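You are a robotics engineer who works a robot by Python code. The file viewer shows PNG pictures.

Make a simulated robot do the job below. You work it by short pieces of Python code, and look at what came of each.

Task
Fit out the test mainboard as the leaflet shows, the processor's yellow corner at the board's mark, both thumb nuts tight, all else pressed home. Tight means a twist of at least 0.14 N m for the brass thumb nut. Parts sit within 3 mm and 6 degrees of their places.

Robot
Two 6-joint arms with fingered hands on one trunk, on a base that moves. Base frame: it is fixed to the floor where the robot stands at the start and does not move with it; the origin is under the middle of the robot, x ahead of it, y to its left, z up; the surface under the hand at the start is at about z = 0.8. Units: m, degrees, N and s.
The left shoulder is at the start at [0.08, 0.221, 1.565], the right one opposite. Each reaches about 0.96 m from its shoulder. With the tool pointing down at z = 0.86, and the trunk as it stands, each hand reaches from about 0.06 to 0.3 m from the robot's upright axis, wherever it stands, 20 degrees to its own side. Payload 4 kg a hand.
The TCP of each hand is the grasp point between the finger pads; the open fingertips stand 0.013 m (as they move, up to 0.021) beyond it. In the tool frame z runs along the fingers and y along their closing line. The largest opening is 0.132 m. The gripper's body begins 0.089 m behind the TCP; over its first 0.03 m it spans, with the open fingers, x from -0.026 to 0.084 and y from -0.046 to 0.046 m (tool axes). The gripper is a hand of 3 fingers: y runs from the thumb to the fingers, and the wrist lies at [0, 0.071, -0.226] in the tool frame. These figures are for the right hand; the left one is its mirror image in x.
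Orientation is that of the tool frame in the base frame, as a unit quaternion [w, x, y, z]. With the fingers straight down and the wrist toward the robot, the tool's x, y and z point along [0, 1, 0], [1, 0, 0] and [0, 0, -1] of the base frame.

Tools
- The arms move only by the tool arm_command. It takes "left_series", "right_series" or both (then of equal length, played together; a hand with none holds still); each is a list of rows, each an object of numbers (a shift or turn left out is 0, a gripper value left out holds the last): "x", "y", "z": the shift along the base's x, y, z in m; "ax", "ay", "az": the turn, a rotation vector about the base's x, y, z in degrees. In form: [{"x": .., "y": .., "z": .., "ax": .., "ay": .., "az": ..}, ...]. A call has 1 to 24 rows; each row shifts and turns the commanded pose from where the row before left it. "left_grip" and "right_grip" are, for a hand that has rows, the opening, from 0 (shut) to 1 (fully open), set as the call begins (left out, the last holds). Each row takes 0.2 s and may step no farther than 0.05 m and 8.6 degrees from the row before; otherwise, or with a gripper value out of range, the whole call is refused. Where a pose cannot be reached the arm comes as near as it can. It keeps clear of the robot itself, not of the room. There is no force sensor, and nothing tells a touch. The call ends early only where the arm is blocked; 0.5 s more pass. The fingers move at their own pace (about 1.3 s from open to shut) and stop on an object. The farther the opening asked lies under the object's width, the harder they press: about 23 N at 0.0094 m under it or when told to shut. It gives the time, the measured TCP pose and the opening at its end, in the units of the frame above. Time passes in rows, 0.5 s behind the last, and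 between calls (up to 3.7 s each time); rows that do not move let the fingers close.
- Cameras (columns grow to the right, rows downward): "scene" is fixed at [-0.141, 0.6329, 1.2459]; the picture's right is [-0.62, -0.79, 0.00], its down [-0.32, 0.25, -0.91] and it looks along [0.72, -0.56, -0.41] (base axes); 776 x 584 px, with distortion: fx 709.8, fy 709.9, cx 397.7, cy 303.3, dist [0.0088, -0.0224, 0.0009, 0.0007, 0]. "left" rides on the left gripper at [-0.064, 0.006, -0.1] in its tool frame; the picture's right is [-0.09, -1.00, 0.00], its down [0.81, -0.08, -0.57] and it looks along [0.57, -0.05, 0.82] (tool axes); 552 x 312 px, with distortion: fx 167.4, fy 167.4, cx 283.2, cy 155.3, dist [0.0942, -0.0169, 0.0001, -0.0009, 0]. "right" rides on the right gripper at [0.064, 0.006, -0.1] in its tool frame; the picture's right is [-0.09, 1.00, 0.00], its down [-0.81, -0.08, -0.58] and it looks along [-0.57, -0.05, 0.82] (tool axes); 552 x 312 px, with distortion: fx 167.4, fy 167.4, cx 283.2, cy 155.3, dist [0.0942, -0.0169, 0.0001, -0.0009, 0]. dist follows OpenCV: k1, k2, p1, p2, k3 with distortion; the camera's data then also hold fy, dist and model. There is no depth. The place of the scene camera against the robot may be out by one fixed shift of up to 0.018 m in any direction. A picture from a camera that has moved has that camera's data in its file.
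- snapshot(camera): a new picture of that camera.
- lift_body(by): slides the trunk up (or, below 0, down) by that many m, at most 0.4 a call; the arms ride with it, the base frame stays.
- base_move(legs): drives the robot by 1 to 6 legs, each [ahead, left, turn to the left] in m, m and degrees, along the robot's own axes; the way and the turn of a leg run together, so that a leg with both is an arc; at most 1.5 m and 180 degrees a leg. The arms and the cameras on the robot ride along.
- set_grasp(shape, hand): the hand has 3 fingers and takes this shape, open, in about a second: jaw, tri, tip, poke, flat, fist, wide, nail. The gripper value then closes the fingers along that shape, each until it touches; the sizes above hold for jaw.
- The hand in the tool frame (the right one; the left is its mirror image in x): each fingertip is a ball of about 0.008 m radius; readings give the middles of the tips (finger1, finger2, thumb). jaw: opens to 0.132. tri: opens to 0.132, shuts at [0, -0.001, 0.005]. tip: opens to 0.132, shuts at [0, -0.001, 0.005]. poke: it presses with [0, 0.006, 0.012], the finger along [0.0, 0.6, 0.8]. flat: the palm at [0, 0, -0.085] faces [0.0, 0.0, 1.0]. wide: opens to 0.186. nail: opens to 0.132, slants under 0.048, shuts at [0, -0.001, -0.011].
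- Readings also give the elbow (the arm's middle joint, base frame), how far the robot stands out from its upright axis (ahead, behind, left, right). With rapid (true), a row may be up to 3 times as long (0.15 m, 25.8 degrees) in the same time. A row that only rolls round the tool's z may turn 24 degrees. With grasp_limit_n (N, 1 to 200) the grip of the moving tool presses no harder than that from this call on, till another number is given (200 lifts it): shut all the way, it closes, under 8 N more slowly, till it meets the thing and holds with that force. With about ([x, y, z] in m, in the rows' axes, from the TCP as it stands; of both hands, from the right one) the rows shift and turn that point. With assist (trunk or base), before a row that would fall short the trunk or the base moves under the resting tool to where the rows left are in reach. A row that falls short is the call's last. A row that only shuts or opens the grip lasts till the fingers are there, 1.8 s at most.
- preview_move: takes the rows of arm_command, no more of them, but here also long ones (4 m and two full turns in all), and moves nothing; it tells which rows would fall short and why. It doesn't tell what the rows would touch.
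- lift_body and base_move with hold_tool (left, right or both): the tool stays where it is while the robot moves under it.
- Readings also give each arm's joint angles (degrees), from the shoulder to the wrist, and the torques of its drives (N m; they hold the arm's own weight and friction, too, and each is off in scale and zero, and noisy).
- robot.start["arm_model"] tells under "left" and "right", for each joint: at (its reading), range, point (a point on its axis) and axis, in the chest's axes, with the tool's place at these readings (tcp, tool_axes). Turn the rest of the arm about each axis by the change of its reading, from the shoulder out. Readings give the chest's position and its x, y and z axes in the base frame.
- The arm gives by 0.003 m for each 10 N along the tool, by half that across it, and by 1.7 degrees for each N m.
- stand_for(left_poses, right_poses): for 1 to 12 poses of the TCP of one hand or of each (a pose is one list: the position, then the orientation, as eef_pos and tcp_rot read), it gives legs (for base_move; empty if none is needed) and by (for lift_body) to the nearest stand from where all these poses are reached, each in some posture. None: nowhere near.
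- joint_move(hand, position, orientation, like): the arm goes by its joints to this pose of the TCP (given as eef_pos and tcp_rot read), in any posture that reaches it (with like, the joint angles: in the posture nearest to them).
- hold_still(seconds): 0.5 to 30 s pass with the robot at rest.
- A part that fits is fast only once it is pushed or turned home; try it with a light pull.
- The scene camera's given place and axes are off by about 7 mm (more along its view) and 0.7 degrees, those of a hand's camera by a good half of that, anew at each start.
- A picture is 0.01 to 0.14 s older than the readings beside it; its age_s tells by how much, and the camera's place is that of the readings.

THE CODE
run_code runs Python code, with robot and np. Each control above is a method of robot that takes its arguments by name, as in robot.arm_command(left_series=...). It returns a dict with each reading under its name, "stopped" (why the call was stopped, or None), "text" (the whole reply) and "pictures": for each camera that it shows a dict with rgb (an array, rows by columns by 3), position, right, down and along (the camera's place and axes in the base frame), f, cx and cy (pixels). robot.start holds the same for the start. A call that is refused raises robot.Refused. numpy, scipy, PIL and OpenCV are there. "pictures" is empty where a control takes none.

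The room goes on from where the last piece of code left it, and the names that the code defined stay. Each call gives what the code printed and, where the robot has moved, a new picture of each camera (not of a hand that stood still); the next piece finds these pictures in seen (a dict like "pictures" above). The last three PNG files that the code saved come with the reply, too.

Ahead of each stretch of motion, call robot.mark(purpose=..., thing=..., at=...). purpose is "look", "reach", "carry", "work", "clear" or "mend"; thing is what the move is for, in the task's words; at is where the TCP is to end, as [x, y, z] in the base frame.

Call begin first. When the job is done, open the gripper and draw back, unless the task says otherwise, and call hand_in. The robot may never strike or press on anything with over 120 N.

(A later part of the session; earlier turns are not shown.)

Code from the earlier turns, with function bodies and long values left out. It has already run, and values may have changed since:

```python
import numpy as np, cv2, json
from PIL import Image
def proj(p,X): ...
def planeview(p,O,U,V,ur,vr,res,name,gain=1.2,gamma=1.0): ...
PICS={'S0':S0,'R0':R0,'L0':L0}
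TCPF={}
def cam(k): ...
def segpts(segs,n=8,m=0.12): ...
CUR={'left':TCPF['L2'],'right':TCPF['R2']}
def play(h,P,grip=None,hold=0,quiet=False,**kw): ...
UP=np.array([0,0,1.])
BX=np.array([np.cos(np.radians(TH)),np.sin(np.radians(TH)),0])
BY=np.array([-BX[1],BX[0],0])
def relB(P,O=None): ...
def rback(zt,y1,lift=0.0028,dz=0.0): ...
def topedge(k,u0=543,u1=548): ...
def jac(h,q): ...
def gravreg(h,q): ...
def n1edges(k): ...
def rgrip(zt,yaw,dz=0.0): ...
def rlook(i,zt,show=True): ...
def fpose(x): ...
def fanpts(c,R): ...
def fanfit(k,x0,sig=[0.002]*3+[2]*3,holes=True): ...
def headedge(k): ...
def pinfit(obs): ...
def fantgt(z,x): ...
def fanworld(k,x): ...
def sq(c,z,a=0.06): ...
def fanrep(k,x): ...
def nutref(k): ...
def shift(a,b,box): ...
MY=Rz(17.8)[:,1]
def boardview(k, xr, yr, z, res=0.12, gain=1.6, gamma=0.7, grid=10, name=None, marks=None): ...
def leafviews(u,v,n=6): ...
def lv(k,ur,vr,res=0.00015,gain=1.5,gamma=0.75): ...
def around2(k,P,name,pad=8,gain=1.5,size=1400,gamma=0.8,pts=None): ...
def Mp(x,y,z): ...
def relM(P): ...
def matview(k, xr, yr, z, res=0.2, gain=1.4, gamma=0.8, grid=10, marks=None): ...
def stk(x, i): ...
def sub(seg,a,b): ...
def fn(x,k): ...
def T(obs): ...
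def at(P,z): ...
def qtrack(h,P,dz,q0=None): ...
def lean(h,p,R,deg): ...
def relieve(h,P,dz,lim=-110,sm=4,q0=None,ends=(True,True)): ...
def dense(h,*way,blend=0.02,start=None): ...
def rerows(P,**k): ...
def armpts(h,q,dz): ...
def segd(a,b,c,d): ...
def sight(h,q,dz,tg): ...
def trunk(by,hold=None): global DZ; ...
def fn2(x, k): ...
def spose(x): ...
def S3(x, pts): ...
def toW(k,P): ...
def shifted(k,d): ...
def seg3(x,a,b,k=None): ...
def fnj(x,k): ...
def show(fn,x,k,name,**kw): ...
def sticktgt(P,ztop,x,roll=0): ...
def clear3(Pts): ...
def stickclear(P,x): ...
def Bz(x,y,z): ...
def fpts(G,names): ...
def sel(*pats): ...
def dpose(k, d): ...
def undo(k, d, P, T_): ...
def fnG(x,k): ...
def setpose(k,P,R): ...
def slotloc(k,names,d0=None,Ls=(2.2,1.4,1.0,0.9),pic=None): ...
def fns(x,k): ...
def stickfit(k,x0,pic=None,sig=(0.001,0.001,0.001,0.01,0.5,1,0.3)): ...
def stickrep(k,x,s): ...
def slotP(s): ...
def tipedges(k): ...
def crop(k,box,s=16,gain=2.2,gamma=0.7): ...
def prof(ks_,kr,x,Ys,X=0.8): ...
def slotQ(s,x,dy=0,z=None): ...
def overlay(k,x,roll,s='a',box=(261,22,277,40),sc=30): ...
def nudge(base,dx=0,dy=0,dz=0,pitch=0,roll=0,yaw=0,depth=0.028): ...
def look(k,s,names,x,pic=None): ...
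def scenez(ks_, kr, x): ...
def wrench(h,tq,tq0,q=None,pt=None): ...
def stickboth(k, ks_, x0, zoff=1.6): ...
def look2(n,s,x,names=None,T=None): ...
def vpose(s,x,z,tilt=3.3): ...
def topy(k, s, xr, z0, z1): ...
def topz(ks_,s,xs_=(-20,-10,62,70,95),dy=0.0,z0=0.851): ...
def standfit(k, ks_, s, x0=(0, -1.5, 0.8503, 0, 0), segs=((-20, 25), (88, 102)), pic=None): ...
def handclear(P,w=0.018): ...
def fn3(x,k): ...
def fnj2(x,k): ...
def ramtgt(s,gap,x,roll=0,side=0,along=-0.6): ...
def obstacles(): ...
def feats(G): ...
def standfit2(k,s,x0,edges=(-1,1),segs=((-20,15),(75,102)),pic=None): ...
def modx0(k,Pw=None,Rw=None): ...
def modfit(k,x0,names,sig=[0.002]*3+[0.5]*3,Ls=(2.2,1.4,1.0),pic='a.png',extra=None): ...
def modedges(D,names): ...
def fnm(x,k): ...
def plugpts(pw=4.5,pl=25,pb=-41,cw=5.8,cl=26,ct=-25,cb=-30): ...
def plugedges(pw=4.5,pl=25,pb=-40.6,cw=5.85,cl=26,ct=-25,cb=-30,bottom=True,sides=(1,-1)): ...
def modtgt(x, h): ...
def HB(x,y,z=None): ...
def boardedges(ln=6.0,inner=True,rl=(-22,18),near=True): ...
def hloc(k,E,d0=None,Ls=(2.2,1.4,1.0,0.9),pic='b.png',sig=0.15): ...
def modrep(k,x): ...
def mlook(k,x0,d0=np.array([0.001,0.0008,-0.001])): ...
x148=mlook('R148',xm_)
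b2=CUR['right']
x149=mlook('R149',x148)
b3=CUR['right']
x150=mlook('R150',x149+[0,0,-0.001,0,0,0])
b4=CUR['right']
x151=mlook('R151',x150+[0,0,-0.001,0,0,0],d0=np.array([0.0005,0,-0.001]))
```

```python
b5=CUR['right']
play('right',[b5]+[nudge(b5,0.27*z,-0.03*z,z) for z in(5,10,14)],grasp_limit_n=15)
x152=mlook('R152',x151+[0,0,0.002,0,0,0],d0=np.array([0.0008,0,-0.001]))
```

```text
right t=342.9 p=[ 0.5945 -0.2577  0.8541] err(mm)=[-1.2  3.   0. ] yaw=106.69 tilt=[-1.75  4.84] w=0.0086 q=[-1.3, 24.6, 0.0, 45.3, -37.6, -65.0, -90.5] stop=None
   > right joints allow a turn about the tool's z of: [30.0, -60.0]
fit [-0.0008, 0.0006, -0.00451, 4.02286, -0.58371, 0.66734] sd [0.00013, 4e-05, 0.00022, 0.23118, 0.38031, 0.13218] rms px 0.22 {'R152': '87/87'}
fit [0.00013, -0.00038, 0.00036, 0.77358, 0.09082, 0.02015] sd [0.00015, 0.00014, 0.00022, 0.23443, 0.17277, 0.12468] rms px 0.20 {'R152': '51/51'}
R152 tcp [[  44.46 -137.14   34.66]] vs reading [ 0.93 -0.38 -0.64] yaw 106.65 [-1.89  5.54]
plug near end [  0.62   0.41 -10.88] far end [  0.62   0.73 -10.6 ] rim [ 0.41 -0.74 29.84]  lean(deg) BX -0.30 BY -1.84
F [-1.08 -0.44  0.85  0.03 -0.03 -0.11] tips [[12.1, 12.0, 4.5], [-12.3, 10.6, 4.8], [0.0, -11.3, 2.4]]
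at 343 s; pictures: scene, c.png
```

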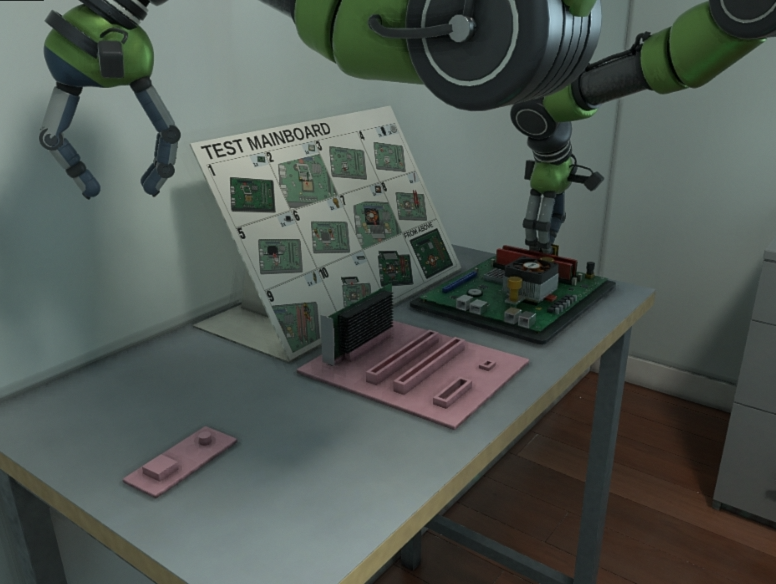

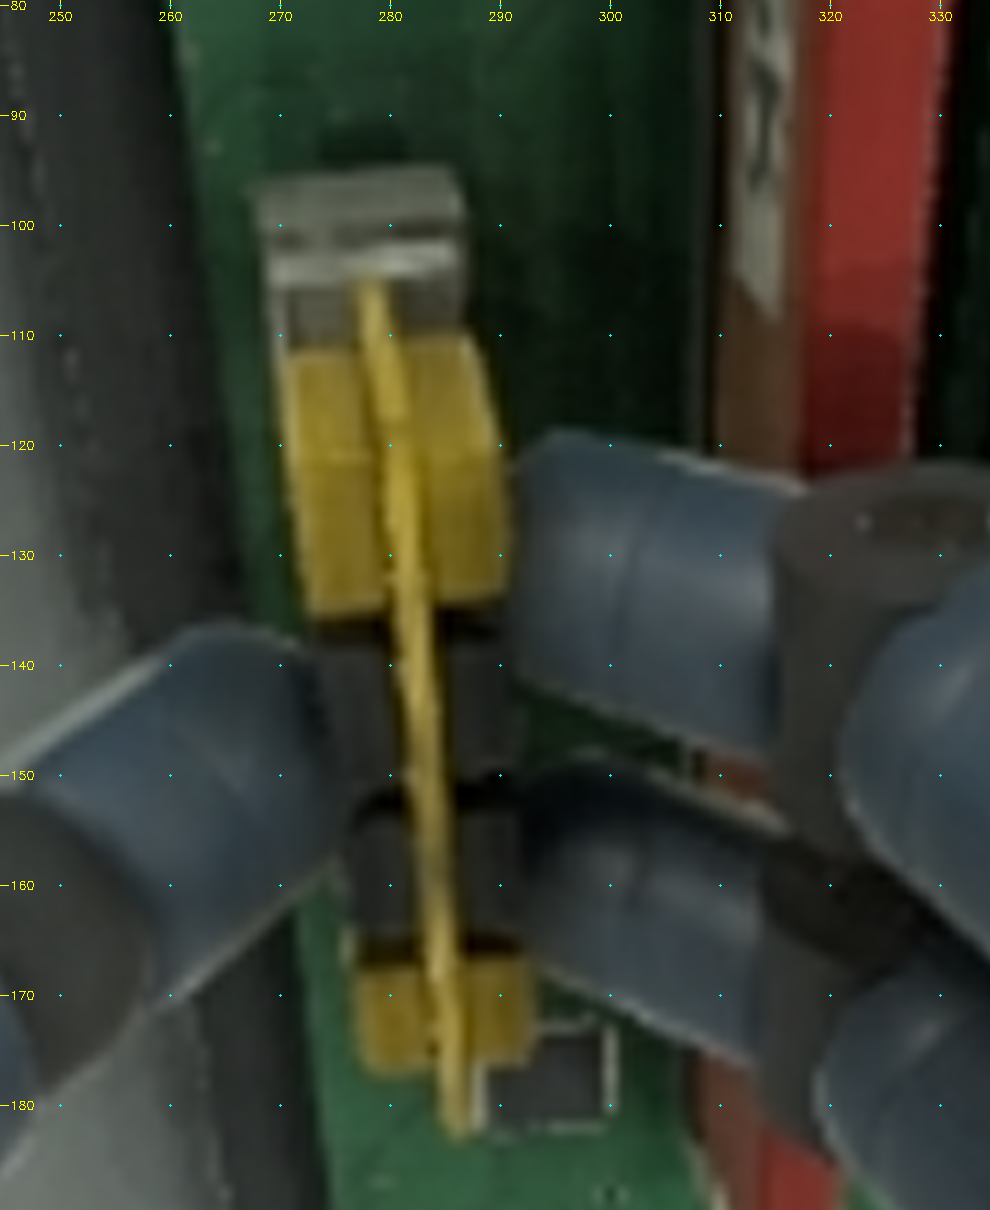

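```python
b6=CUR['right']
play('right',[b6]+[nudge(b6,0.22*z,0,z) for z in(2,4)])
x153=mlook('R153',x152+[0,0,0.001,0,0,0],d0=np.array([0.0008,0,-0.001]))
```

```text
right t=343.6 p=[ 0.5946 -0.2579  0.8555] err(mm)=[-2.   2.6 -2.6] yaw=106.56 tilt=[-1.76  4.95] w=0.0085 q=[-1.4, 24.4, 0.0, 45.8, -37.5, -65.4, -90.7] stop=None
   > right joints allow a turn about the tool's z of: [30.0, -60.0]
fit [-0.00057, 0.00047, -0.00389, 3.98192, -0.58205, 0.75016] sd [0.00011, 4e-05, 0.00021, 0.22978, 0.29098, 0.12632] rms px 0.24 {'R153': '87/87'}
fit [-0.00019, -0.00059, 0.00067, 0.89313, 0.09165, 0.01014] sd [0.00015, 0.00014, 0.00024, 0.2466, 0.17447, 0.12208] rms px 0.23 {'R153': '51/51'}
R153 tcp [[  44.31 -137.25   35.67]] vs reading [ 0.61 -0.59 -0.33] yaw 106.60 [-1.87  5.77]
plug near end [  0.29   0.45 -10.53] far end [  0.29   0.65 -10.19] rim [ 0.02 -0.94 30.22]  lean(deg) BX -0.38 BY -2.10
F [-0.03  0.07  9.15  0.01  0.06 -0.04] tips [[12.1, 12.0, 4.5], [-12.3, 10.6, 4.8], [0.0, -11.3, 2.4]]
at 344 s; pictures: scene, c.png
```

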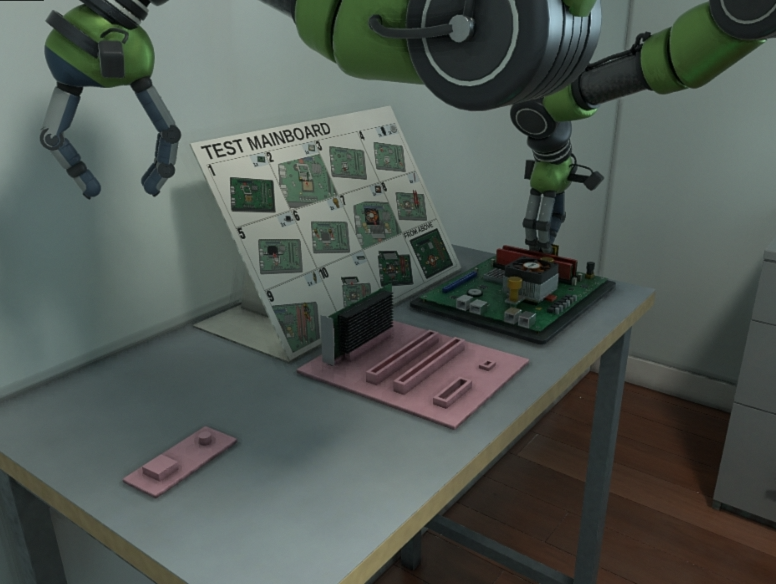

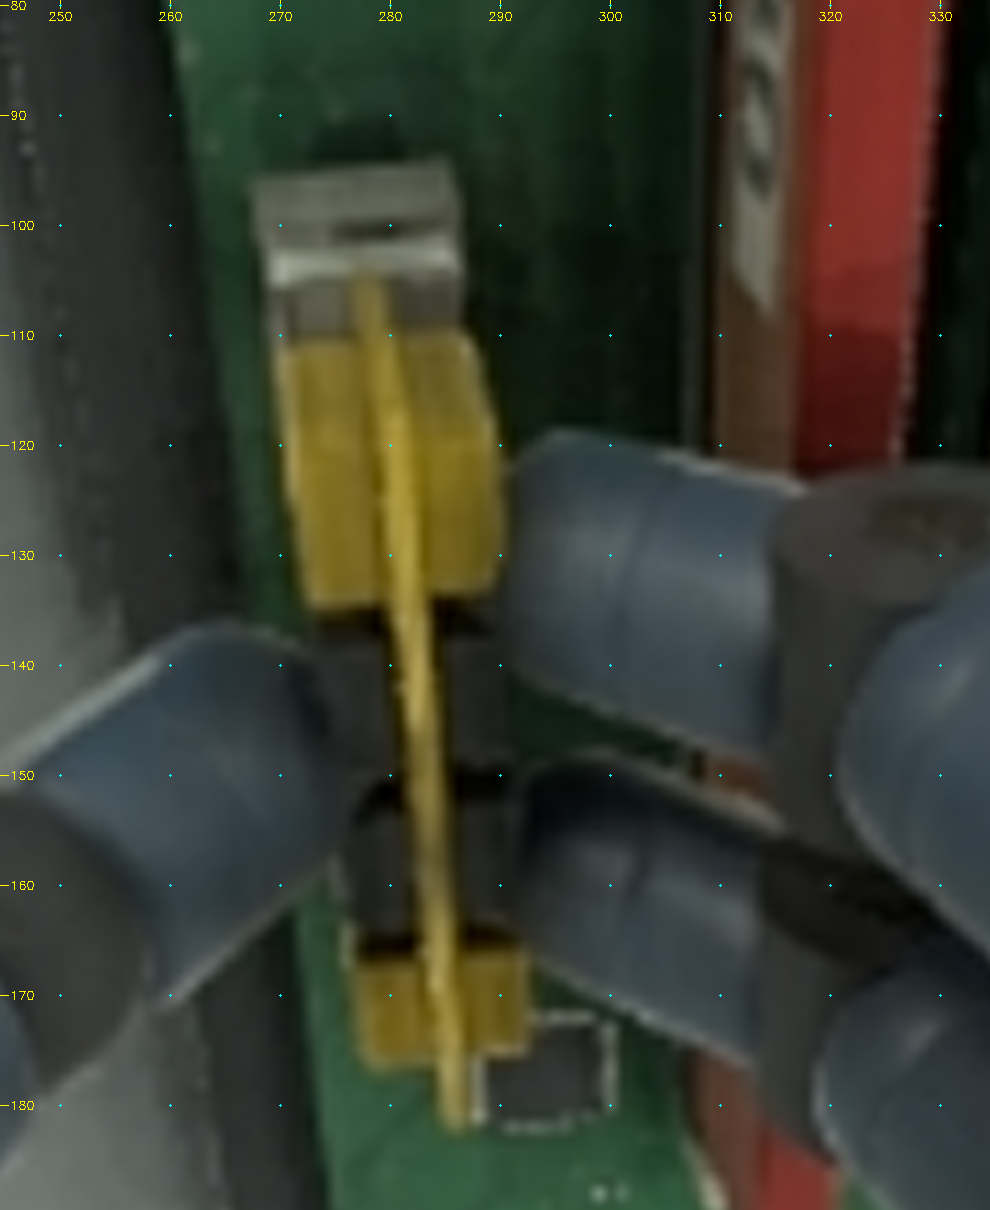

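```python
def bestviews(P,n=10,U=None):
    out=[]
    for k in PICS:
        c=cam(k); d=P-c['position']
        if d@c['along']<0.4*np.linalg.norm(d): continue
        uv=proj(c,P)[0]; H,Wd=c['rgb'].shape[:2]
        if not(10<uv[0]<Wd-10 and 10<uv[1]<H-10): continue
        J=np.array([proj(c,P+0.001*e)[0]-uv for e in np.eye(3)]); s=np.linalg.svd(J)[1]
        out.append((round(float(s[1]),2),k,uv.round().tolist(),relM(c['position'])[0].round().tolist()))
    return sorted(out)[::-1][:n]
for nm,P in(('card L',Mp(195,165,0.85)),('card R',Mp(195,28,0.85)),('card foot',Mp(195,100,0.815))):
    print(nm); [print('  ',b) for b in bestviews(P,12)]
Q=np.array([Mp(x,y,z) for x in(178,210) for y in(15,180) for z in(0.803,0.885)])
around2('S146',Q,'a.png',size=1200,gain=1.8,gamma=0.7)
around2('R113',Q,'b.png',size=1300,gain=1.8,gamma=0.7)
around2('L133',Q,'c.png',size=1300,gain=1.8,gamma=0.7)
```

```text
card L
   (1.64, 'R141', [535.0, 66.0], [37.0, 200.0, 968.0])
   (1.53, 'R145', [520.0, 62.0], [35.0, 198.0, 977.0])
   (1.53, 'L46', [495.0, 102.0], [167.0, 308.0, 969.0])
   (1.44, 'L75', [63.0, 206.0], [318.0, 304.0, 931.0])
   (1.44, 'L74', [64.0, 206.0], [318.0, 304.0, 932.0])
   (1.41, 'L73', [71.0, 204.0], [316.0, 304.0, 934.0])
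   (1.37, 'R113', [359.0, 12.0], [131.0, 160.0, 1014.0])
   (1.17, 'L72', [108.0, 175.0], [316.0, 304.0, 964.0])
   (1.0, 'L40', [465.0, 288.0], [416.0, 342.0, 923.0])
   (1.0, 'L39', [465.0, 287.0], [416.0, 342.0, 923.0])
   (0.91, 'L41', [449.0, 262.0], [412.0, 342.0, 944.0])
   (0.86, 'R26', [348.0, 291.0], [-24.0, 26.0, 925.0])
card R
   (1.24, 'R132', [420.0, 214.0], [91.0, 160.0, 935.0])
   (1.24, 'R131', [421.0, 214.0], [90.0, 159.0, 935.0])
   (1.22, 'R111', [370.0, 220.0], [131.0, 159.0, 933.0])
   (1.22, 'L70', [497.0, 170.0], [21.0, -71.0, 966.0])
   (1.21, 'R112', [367.0, 220.0], [132.0, 160.0, 933.0])
   (1.21, 'L66', [493.0, 168.0], [21.0, -71.0, 966.0])
   (1.21, 'L62', [495.0, 169.0], [21.0, -70.0, 966.0])
   (1.08, 'R142', [463.0, 232.0], [37.0, 196.0, 939.0])
   (1.07, 'R144', [460.0, 232.0], [38.0, 199.0, 940.0])
   (1.07, 'R143', [460.0, 232.0], [37.0, 199.0, 940.0])
   (0.98, 'R130', [390.0, 177.0], [90.0, 159.0, 977.0])
   (0.97, 'R26', [228.0, 285.0], [-24.0, 26.0, 925.0])
card foot
   (1.36, 'R131', [423.0, 114.0], [90.0, 159.0, 935.0])
   (1.35, 'R132', [422.0, 113.0], [91.0, 160.0, 935.0])
   (1.33, 'R111', [367.0, 121.0], [131.0, 159.0, 933.0])
   (1.32, 'R112', [364.0, 122.0], [132.0, 160.0, 933.0])
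   (1.17, 'R142', [467.0, 146.0], [37.0, 196.0, 939.0])
   (1.14, 'R144', [463.0, 148.0], [38.0, 199.0, 940.0])
   (1.14, 'R143', [464.0, 148.0], [37.0, 199.0, 940.0])
   (1.11, 'L46', [500.0, 122.0], [167.0, 308.0, 969.0])
   (1.06, 'R130', [391.0, 96.0], [90.0, 159.0, 977.0])
   (0.99, 'R141', [439.0, 133.0], [37.0, 200.0, 968.0])
   (0.95, 'R145', [433.0, 129.0], [35.0, 198.0, 977.0])
   (0.94, 'R110', [340.0, 97.0], [130.0, 160.0, 996.0])
at 344 s; pictures: a.png, b.png, c.png
```

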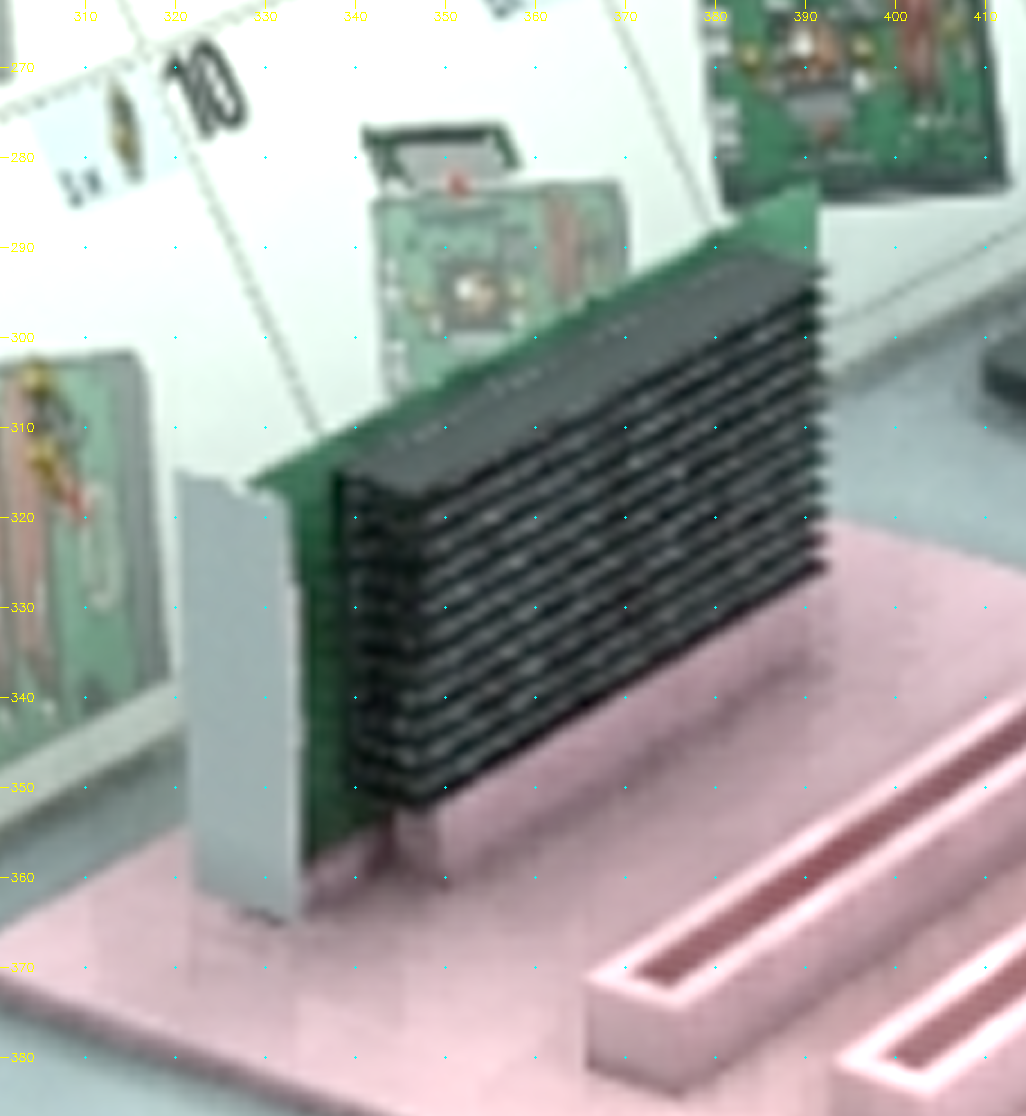

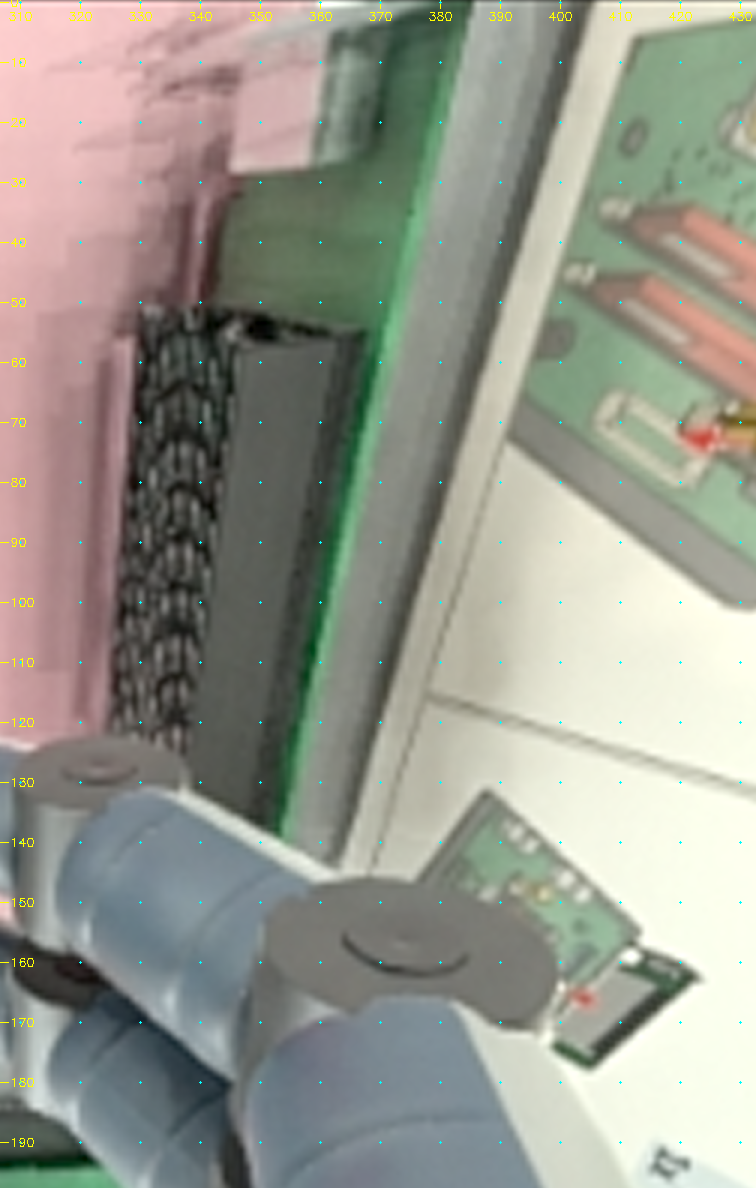

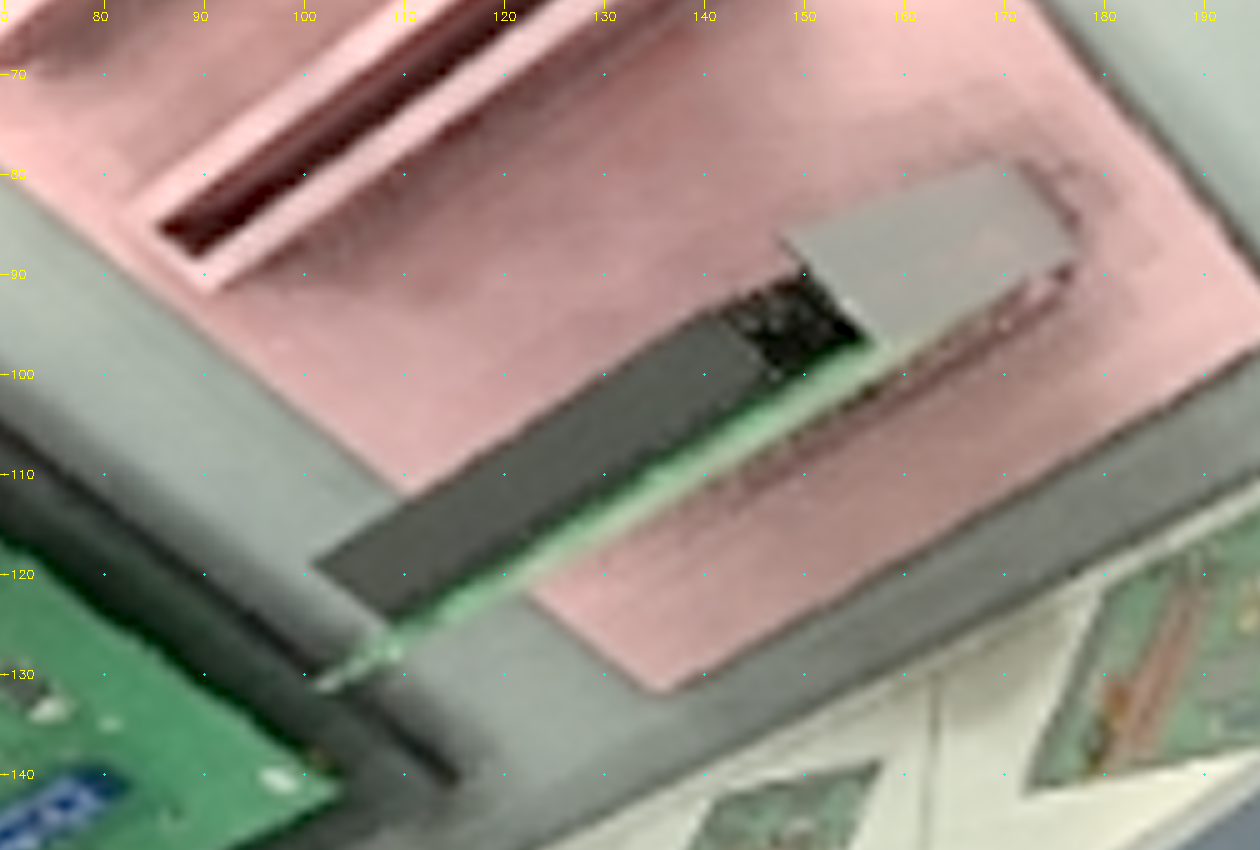

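```python
def faceview(k,x,yr=(10,185),zr=(800,885),res=0.14,gain=1.8,gamma=0.7):
    o=planeview(cam(k),Mp(x,0,0),-MY,UP,(-yr[1]*1e-3,-yr[0]*1e-3),np.array(zr)*1e-3,res*1e-3,None,gain,gamma)
    for y in np.arange(np.ceil(yr[0]/10)*10,yr[1],10):
        X=int(round((yr[1]-y)/res)); cv2.putText(o,'%d'%y,(X-10,12),0,0.4,(255,255,0),1)
        for z in np.arange(zr[0],zr[1],10): cv2.circle(o,(X,int(round((zr[1]-z)/res))),1,(0,255,255),-1)
    for z in np.arange(zr[0],zr[1],10): cv2.putText(o,'%d'%z,(2,int(round((zr[1]-z)/res))+4),0,0.4,(255,255,0),1)
    cv2.putText(o,k,(40,30),0,0.6,(255,255,255),1); return o
Image.fromarray(np.vstack([faceview(k,197) for k in('R141','R145')])).save('a.png')
Image.fromarray(np.vstack([faceview(k,197) for k in('R131','R112')])).save('b.png')
Image.fromarray(np.vstack([faceview('L73',198.6),faceview('L70',197)])).save('c.png')
```

```text
at 344 s; pictures: a.png, b.png, c.png
```

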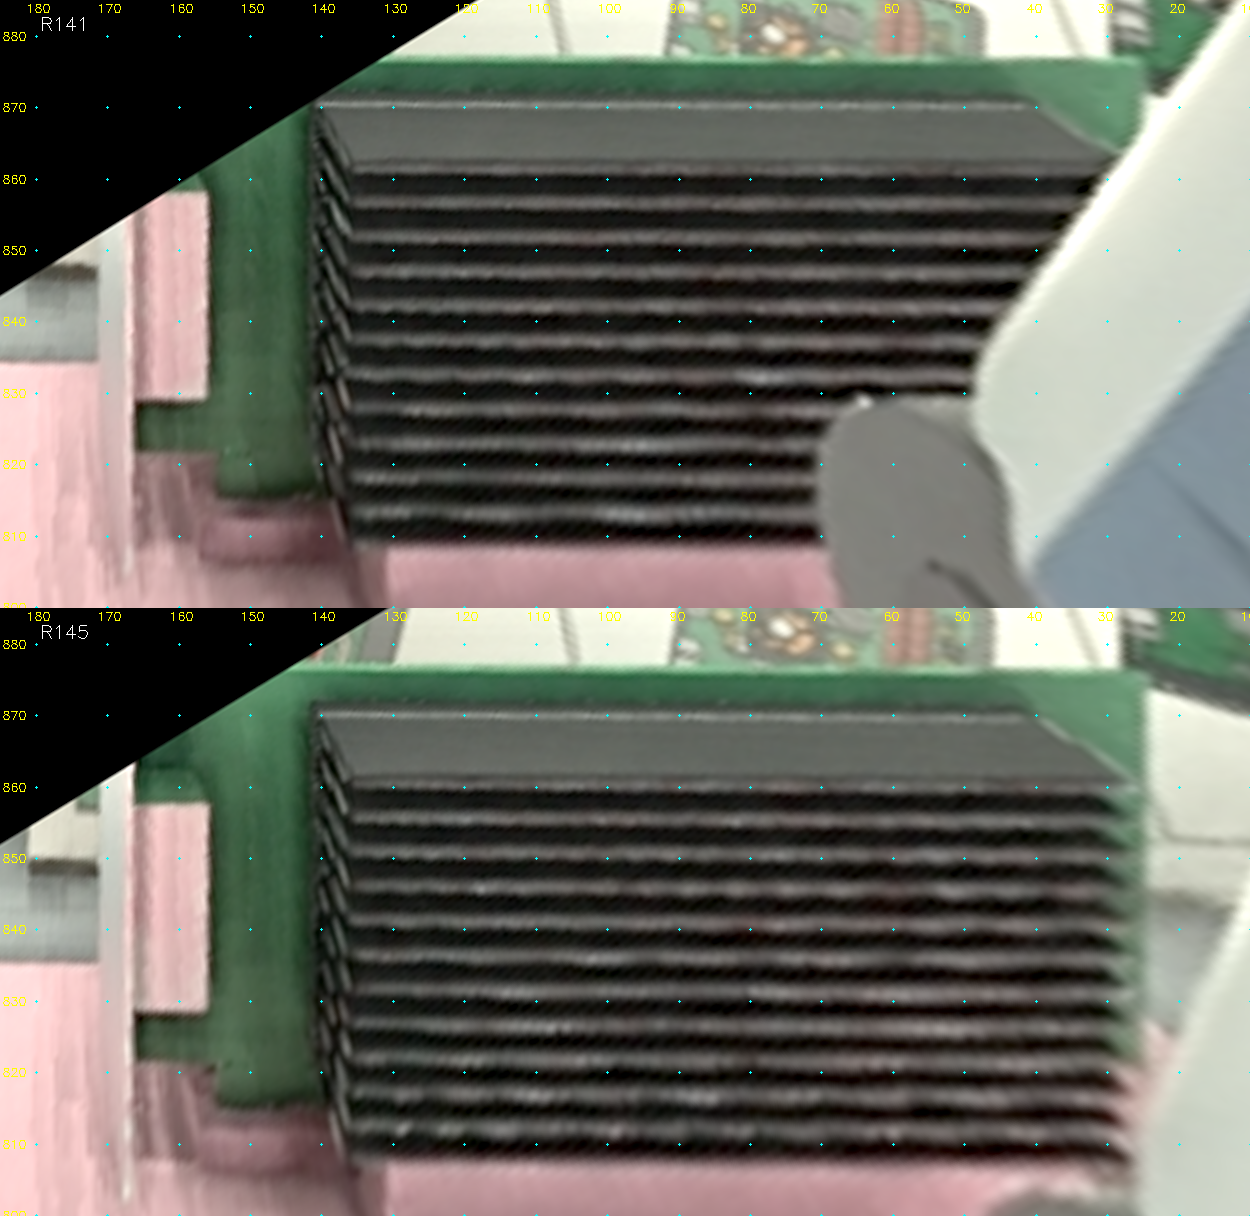

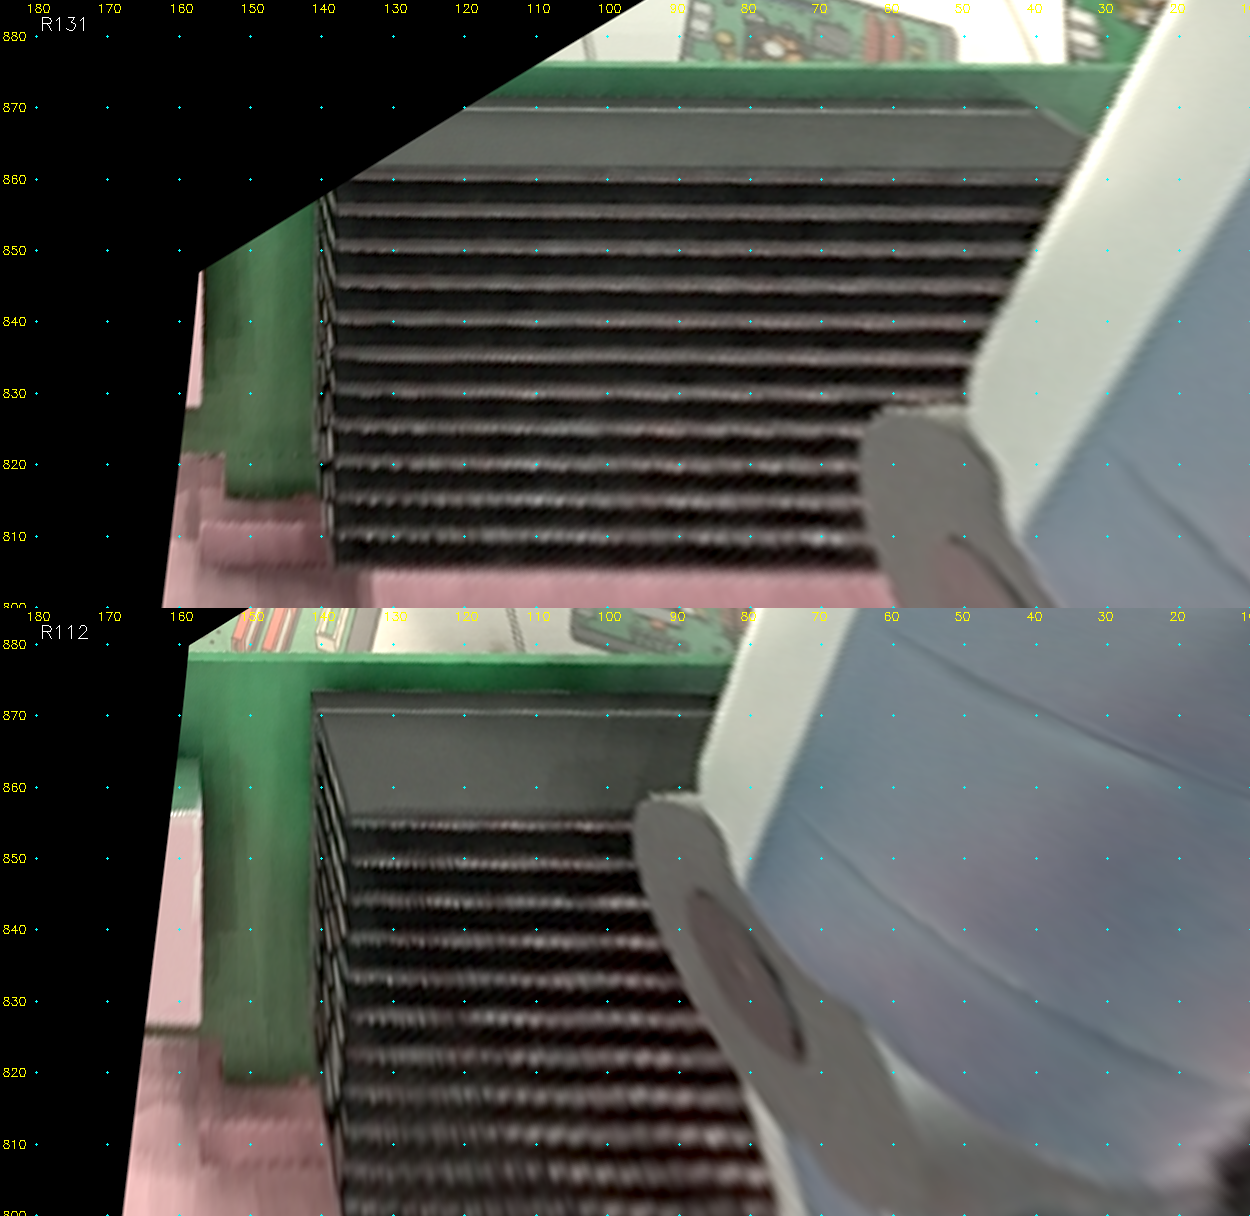

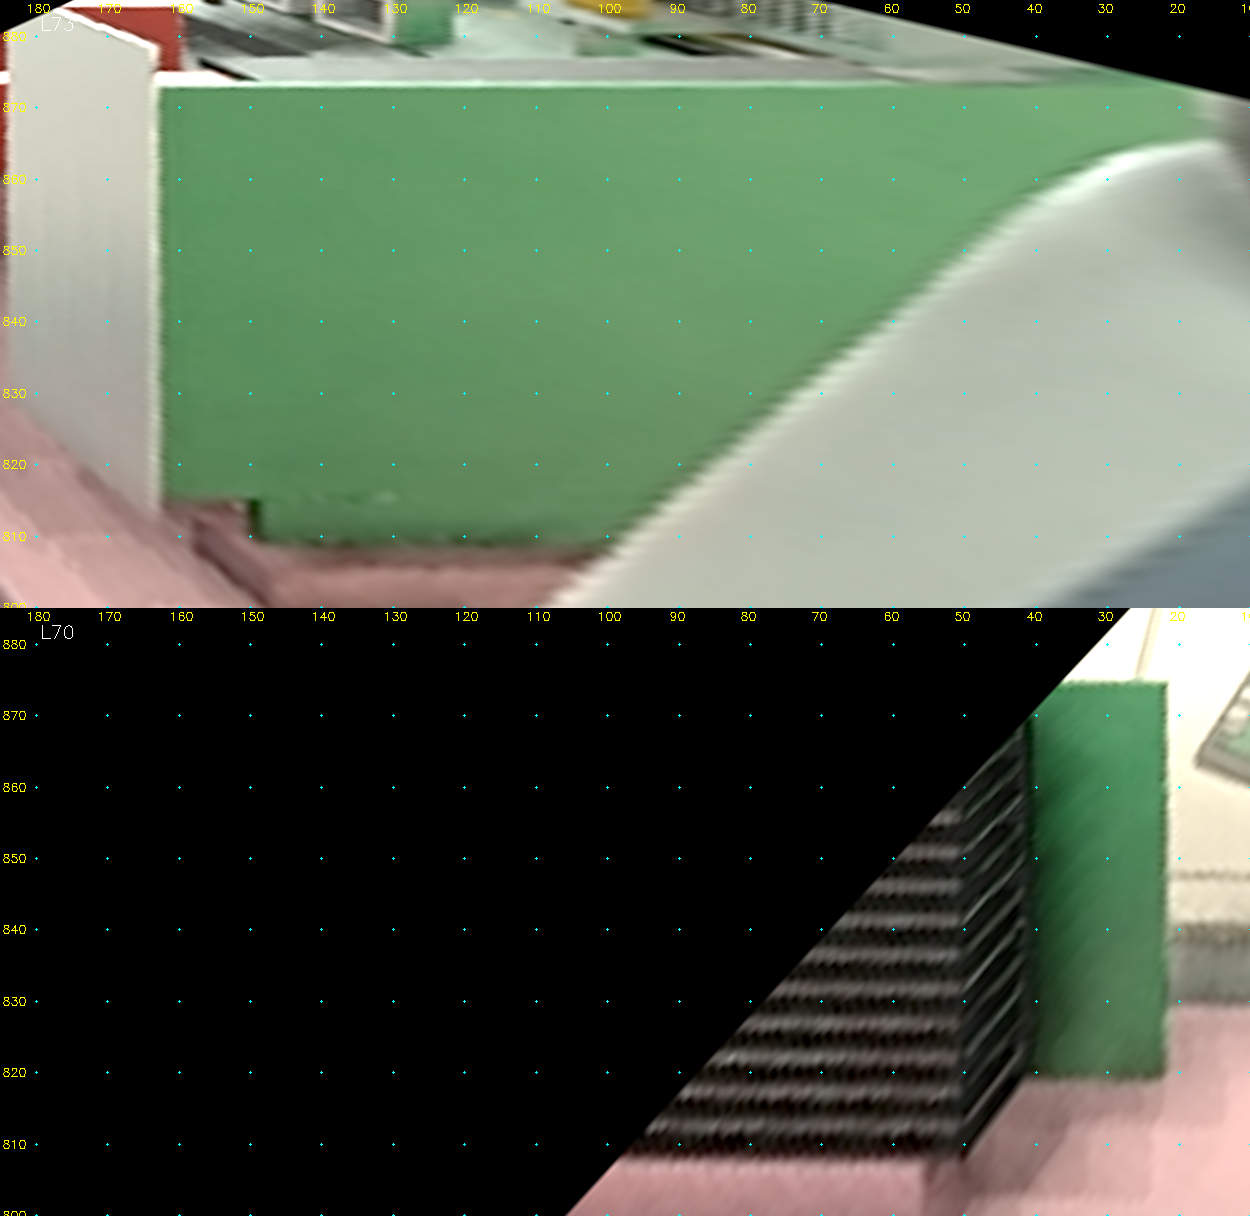

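```python
def bestviews2(P,n=14):
    out=[]
    for k in PICS:
        c=cam(k); d=P-c['position']
        if d@c['along']<0.4*np.linalg.norm(d): continue
        uv=proj(c,P)[0]; H,Wd=c['rgb'].shape[:2]
        if not(10<uv[0]<Wd-10 and 10<uv[1]<H-10): continue
        J=np.array([proj(c,P+0.001*e)[0]-uv for e in (BX,BY)]); s=np.linalg.svd(J)[1]
        col=c['rgb'][int(uv[1])-3:int(uv[1])+4,int(uv[0])-3:int(uv[0])+4].reshape(-1,3).astype(float)
        blue=((col[:,2]-col[:,0]>25)&(col[:,2]-col[:,1]>12)&(col[:,2]>1.7*col[:,0])).mean()
        if blue>0.15: out.append((round(float(s[1]),2),round(float(s[0]),2),k,uv.round().tolist(),relB(c['position'])[0].round().tolist()))
    return sorted(out)[::-1][:n]
for y in(-20,15,55):
    print(y); [print('  ',b) for b in bestviews2(Bz(113,y,0.826),10)]
o=[np.rot90(boardview(k,(95,130),(-50,85),0.8265,res=0.11,gain=1.7)) for k in('L36','L35','L37','L101')]
Image.fromarray(np.vstack(o)).save('a.png')
```

```text
-20
   (1.68, 2.6, 'L37', [412.0, 117.0], [142.0, 34.0, 101.0])
   (1.67, 2.6, 'L36', [414.0, 117.0], [143.0, 35.0, 103.0])
   (1.49, 2.24, 'L31', [389.0, 104.0], [140.0, 41.0, 104.0])
   (1.49, 2.24, 'L30', [389.0, 104.0], [140.0, 41.0, 104.0])
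   (1.48, 2.22, 'L33', [388.0, 107.0], [142.0, 41.0, 103.0])
   (1.48, 2.22, 'L32', [388.0, 107.0], [142.0, 41.0, 103.0])
   (1.47, 2.2, 'L34', [386.0, 109.0], [143.0, 41.0, 102.0])
   (1.45, 2.5, 'L79', [433.0, 28.0], [29.0, 7.0, 148.0])
   (1.42, 2.08, 'L29', [381.0, 111.0], [145.0, 40.0, 106.0])
   (1.4, 2.61, 'L53', [469.0, 34.0], [63.0, 77.0, 147.0])
15
   (1.73, 2.06, 'L37', [341.0, 109.0], [142.0, 34.0, 101.0])
   (1.71, 2.06, 'L36', [344.0, 108.0], [143.0, 35.0, 103.0])
   (1.65, 1.96, 'L31', [327.0, 99.0], [140.0, 41.0, 104.0])
   (1.65, 1.96, 'L30', [327.0, 99.0], [140.0, 41.0, 104.0])
   (1.64, 1.94, 'L33', [326.0, 102.0], [142.0, 41.0, 103.0])
   (1.64, 1.94, 'L32', [326.0, 102.0], [142.0, 41.0, 103.0])
   (1.63, 1.92, 'L34', [325.0, 105.0], [143.0, 41.0, 102.0])
   (1.57, 1.83, 'L29', [322.0, 106.0], [145.0, 40.0, 106.0])
   (1.48, 1.89, 'L35', [345.0, 103.0], [144.0, 55.0, 110.0])
   (1.43, 2.56, 'L64', [428.0, 19.0], [60.0, 89.0, 145.0])
55
   (1.74, 1.98, 'L31', [256.0, 92.0], [140.0, 41.0, 104.0])
   (1.74, 1.98, 'L30', [256.0, 92.0], [140.0, 41.0, 104.0])
   (1.72, 1.95, 'L33', [256.0, 95.0], [142.0, 41.0, 103.0])
   (1.72, 1.95, 'L32', [256.0, 95.0], [142.0, 41.0, 103.0])
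   (1.72, 1.94, 'L34', [255.0, 98.0], [143.0, 41.0, 102.0])
   (1.67, 1.89, 'L37', [270.0, 99.0], [142.0, 34.0, 101.0])
   (1.66, 1.86, 'L36', [273.0, 98.0], [143.0, 35.0, 103.0])
   (1.65, 1.73, 'L35', [280.0, 97.0], [144.0, 55.0, 110.0])
   (1.64, 1.85, 'L29', [255.0, 99.0], [145.0, 40.0, 106.0])
   (1.33, 1.53, 'L28', [261.0, 80.0], [141.0, 40.0, 142.0])
at 344 s; pictures: a.png
```

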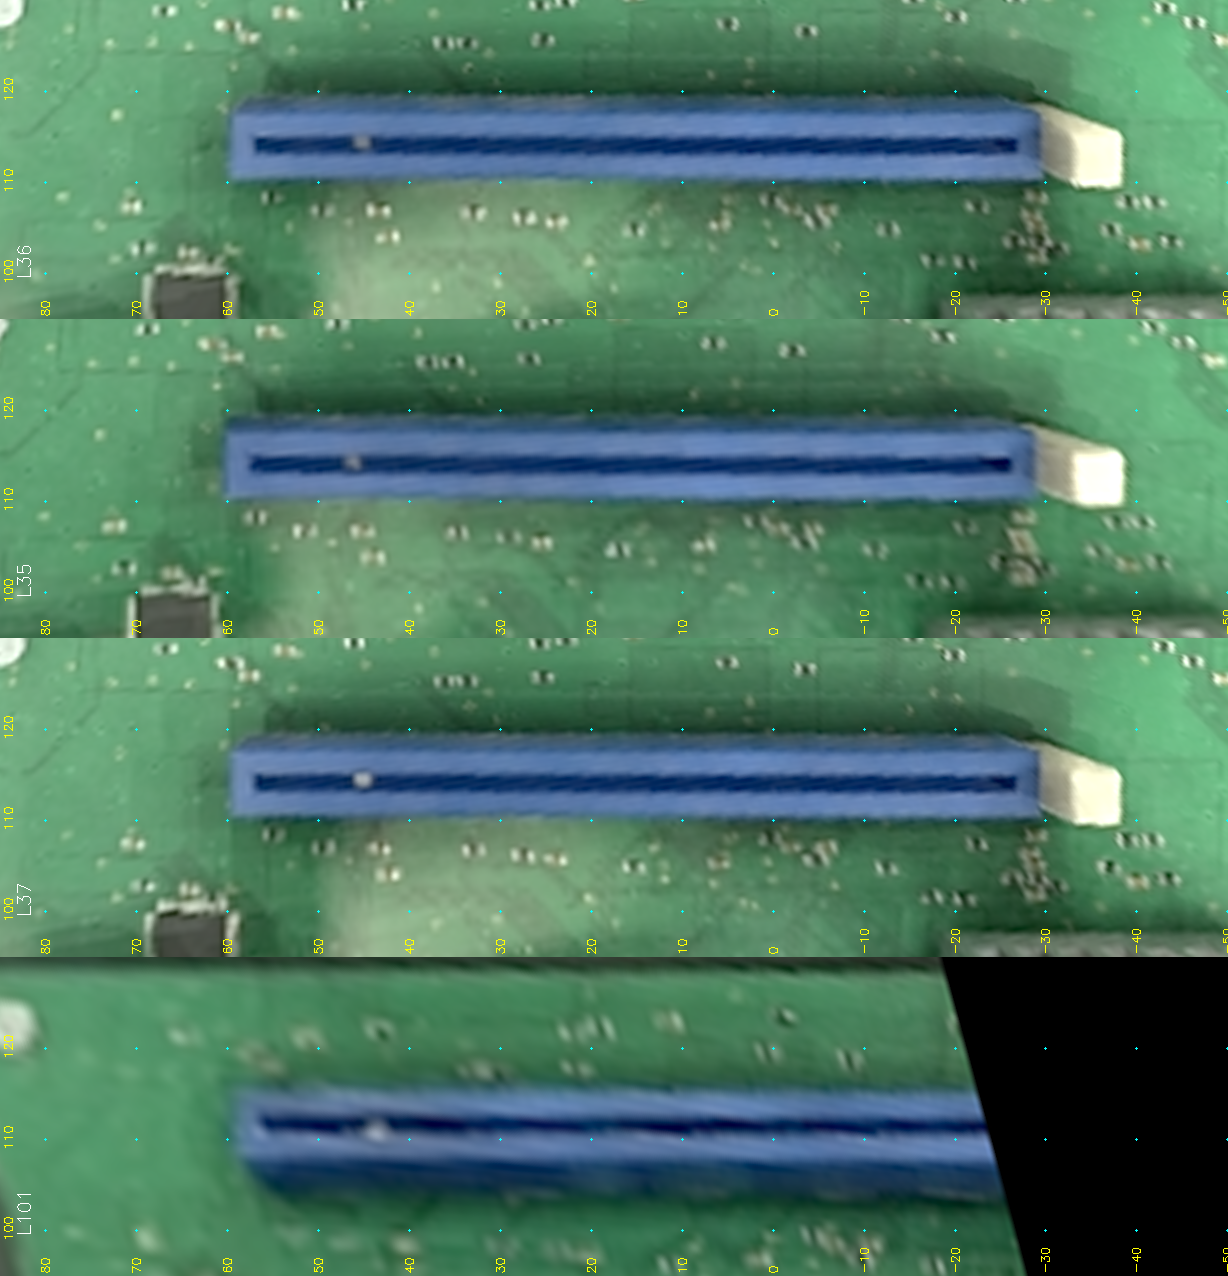

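```python
GP=dict(x=113.5,y0=-29.3,y1=59.5,g0=-26.8,g1=57.0,w=3.75,g=1.0,z=824.7,yaw=0.0,ky=45.0)
def PQ(G,u,y,z=None): return Bz(G['x']+u-np.radians(G['yaw'])*(y-15),y,(G['z'] if z is None else z)*1e-3)
def pciedges(G,names):
    E={'gn':(PQ(G,-G['g'],G['g0']+4),PQ(G,-G['g'],40),12),'gf':(PQ(G,G['g'],G['g0']+4),PQ(G,G['g'],40),12),
       'on':(PQ(G,-G['w'],G['y0']),PQ(G,-G['w'],G['y1']),12),'of':(PQ(G,G['w'],G['y0']),PQ(G,G['w'],G['y1']),12),
       'bn':(PQ(G,-G['w'],G['y0'],816.5),PQ(G,-G['w'],G['y1'],816.5),8),'bf':(PQ(G,G['w'],G['y0'],816.5),PQ(G,G['w'],G['y1'],816.5),8),
       'ol':(PQ(G,-G['w'],G['y1']),PQ(G,G['w'],G['y1']),6),'or':(PQ(G,-G['w'],G['y0']),PQ(G,G['w'],G['y0']),6),
       'gl':(PQ(G,-.4,G['g1']),PQ(G,.4,G['g1']),3),'gr':(PQ(G,-.4,G['g0']),PQ(G,.4,G['g0']),3)}
    out=[segpts([E[n][:2]],E[n][2],0.1) for n in names]
    return np.vstack([o[0] for o in out]),np.vstack([o[1] for o in out])
for k in ['L79','L53','L64','L101','L103','L105','L107','L71','L44','L58','R150','R146','R91','R83']:
    c=cam(k); uv=proj(c,[PQ(GP,0,59.5),PQ(GP,0,-29)]).round(); print(k,k in TCPF,relB(c['position'])[0].round(),uv.tolist())
o=[np.rot90(boardview(k,(100,126),(-45,75),0.8247,res=0.11,gain=1.7)) for k in('L79','L53','L64','L103','L107','L44')]
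Image.fromarray(np.vstack(o)).save('a.png')
```

```text
L79 True [ 29.   7. 148.] [[445.0, -194.0], [431.0, 44.0]]
L53 True [ 63.  77. 147.] [[370.0, -53.0], [478.0, 41.0]]
L64 True [ 60.  89. 145.] [[382.0, -42.0], [463.0, 62.0]]
L101 True [  6. -29. 182.] [[193.0, 101.0], [180.0, -11.0]]
L103 True [  2. -69. 161.] [[180.0, 160.0], [148.0, 75.0]]
L105 True [  3. -70. 151.] [[175.0, 166.0], [139.0, 78.0]]
L107 True [  3. -69. 150.] [[175.0, 166.0], [138.0, 77.0]]
L71 True [ -3. 121. 145.] [[407.0, 131.0], [368.0, 197.0]]
L44 True [  8. -70. 128.] [[158.0, 186.0], [112.0, 89.0]]
L58 True [-20. -14. 147.] [[171.0, 159.0], [85.0, 58.0]]
R150 True [ -19. -141.  130.] [[475.0, 171.0], [386.0, 179.0]]
R146 True [ -19. -140.  153.] [[452.0, 159.0], [373.0, 167.0]]
R91 True [-15.  11. 139.] [[545.0, -23.0], [421.0, 128.0]]
R83 True [  -5. -116.  141.] [[205.0, 215.0], [171.0, 159.0]]
at 344 s; pictures: a.png
```

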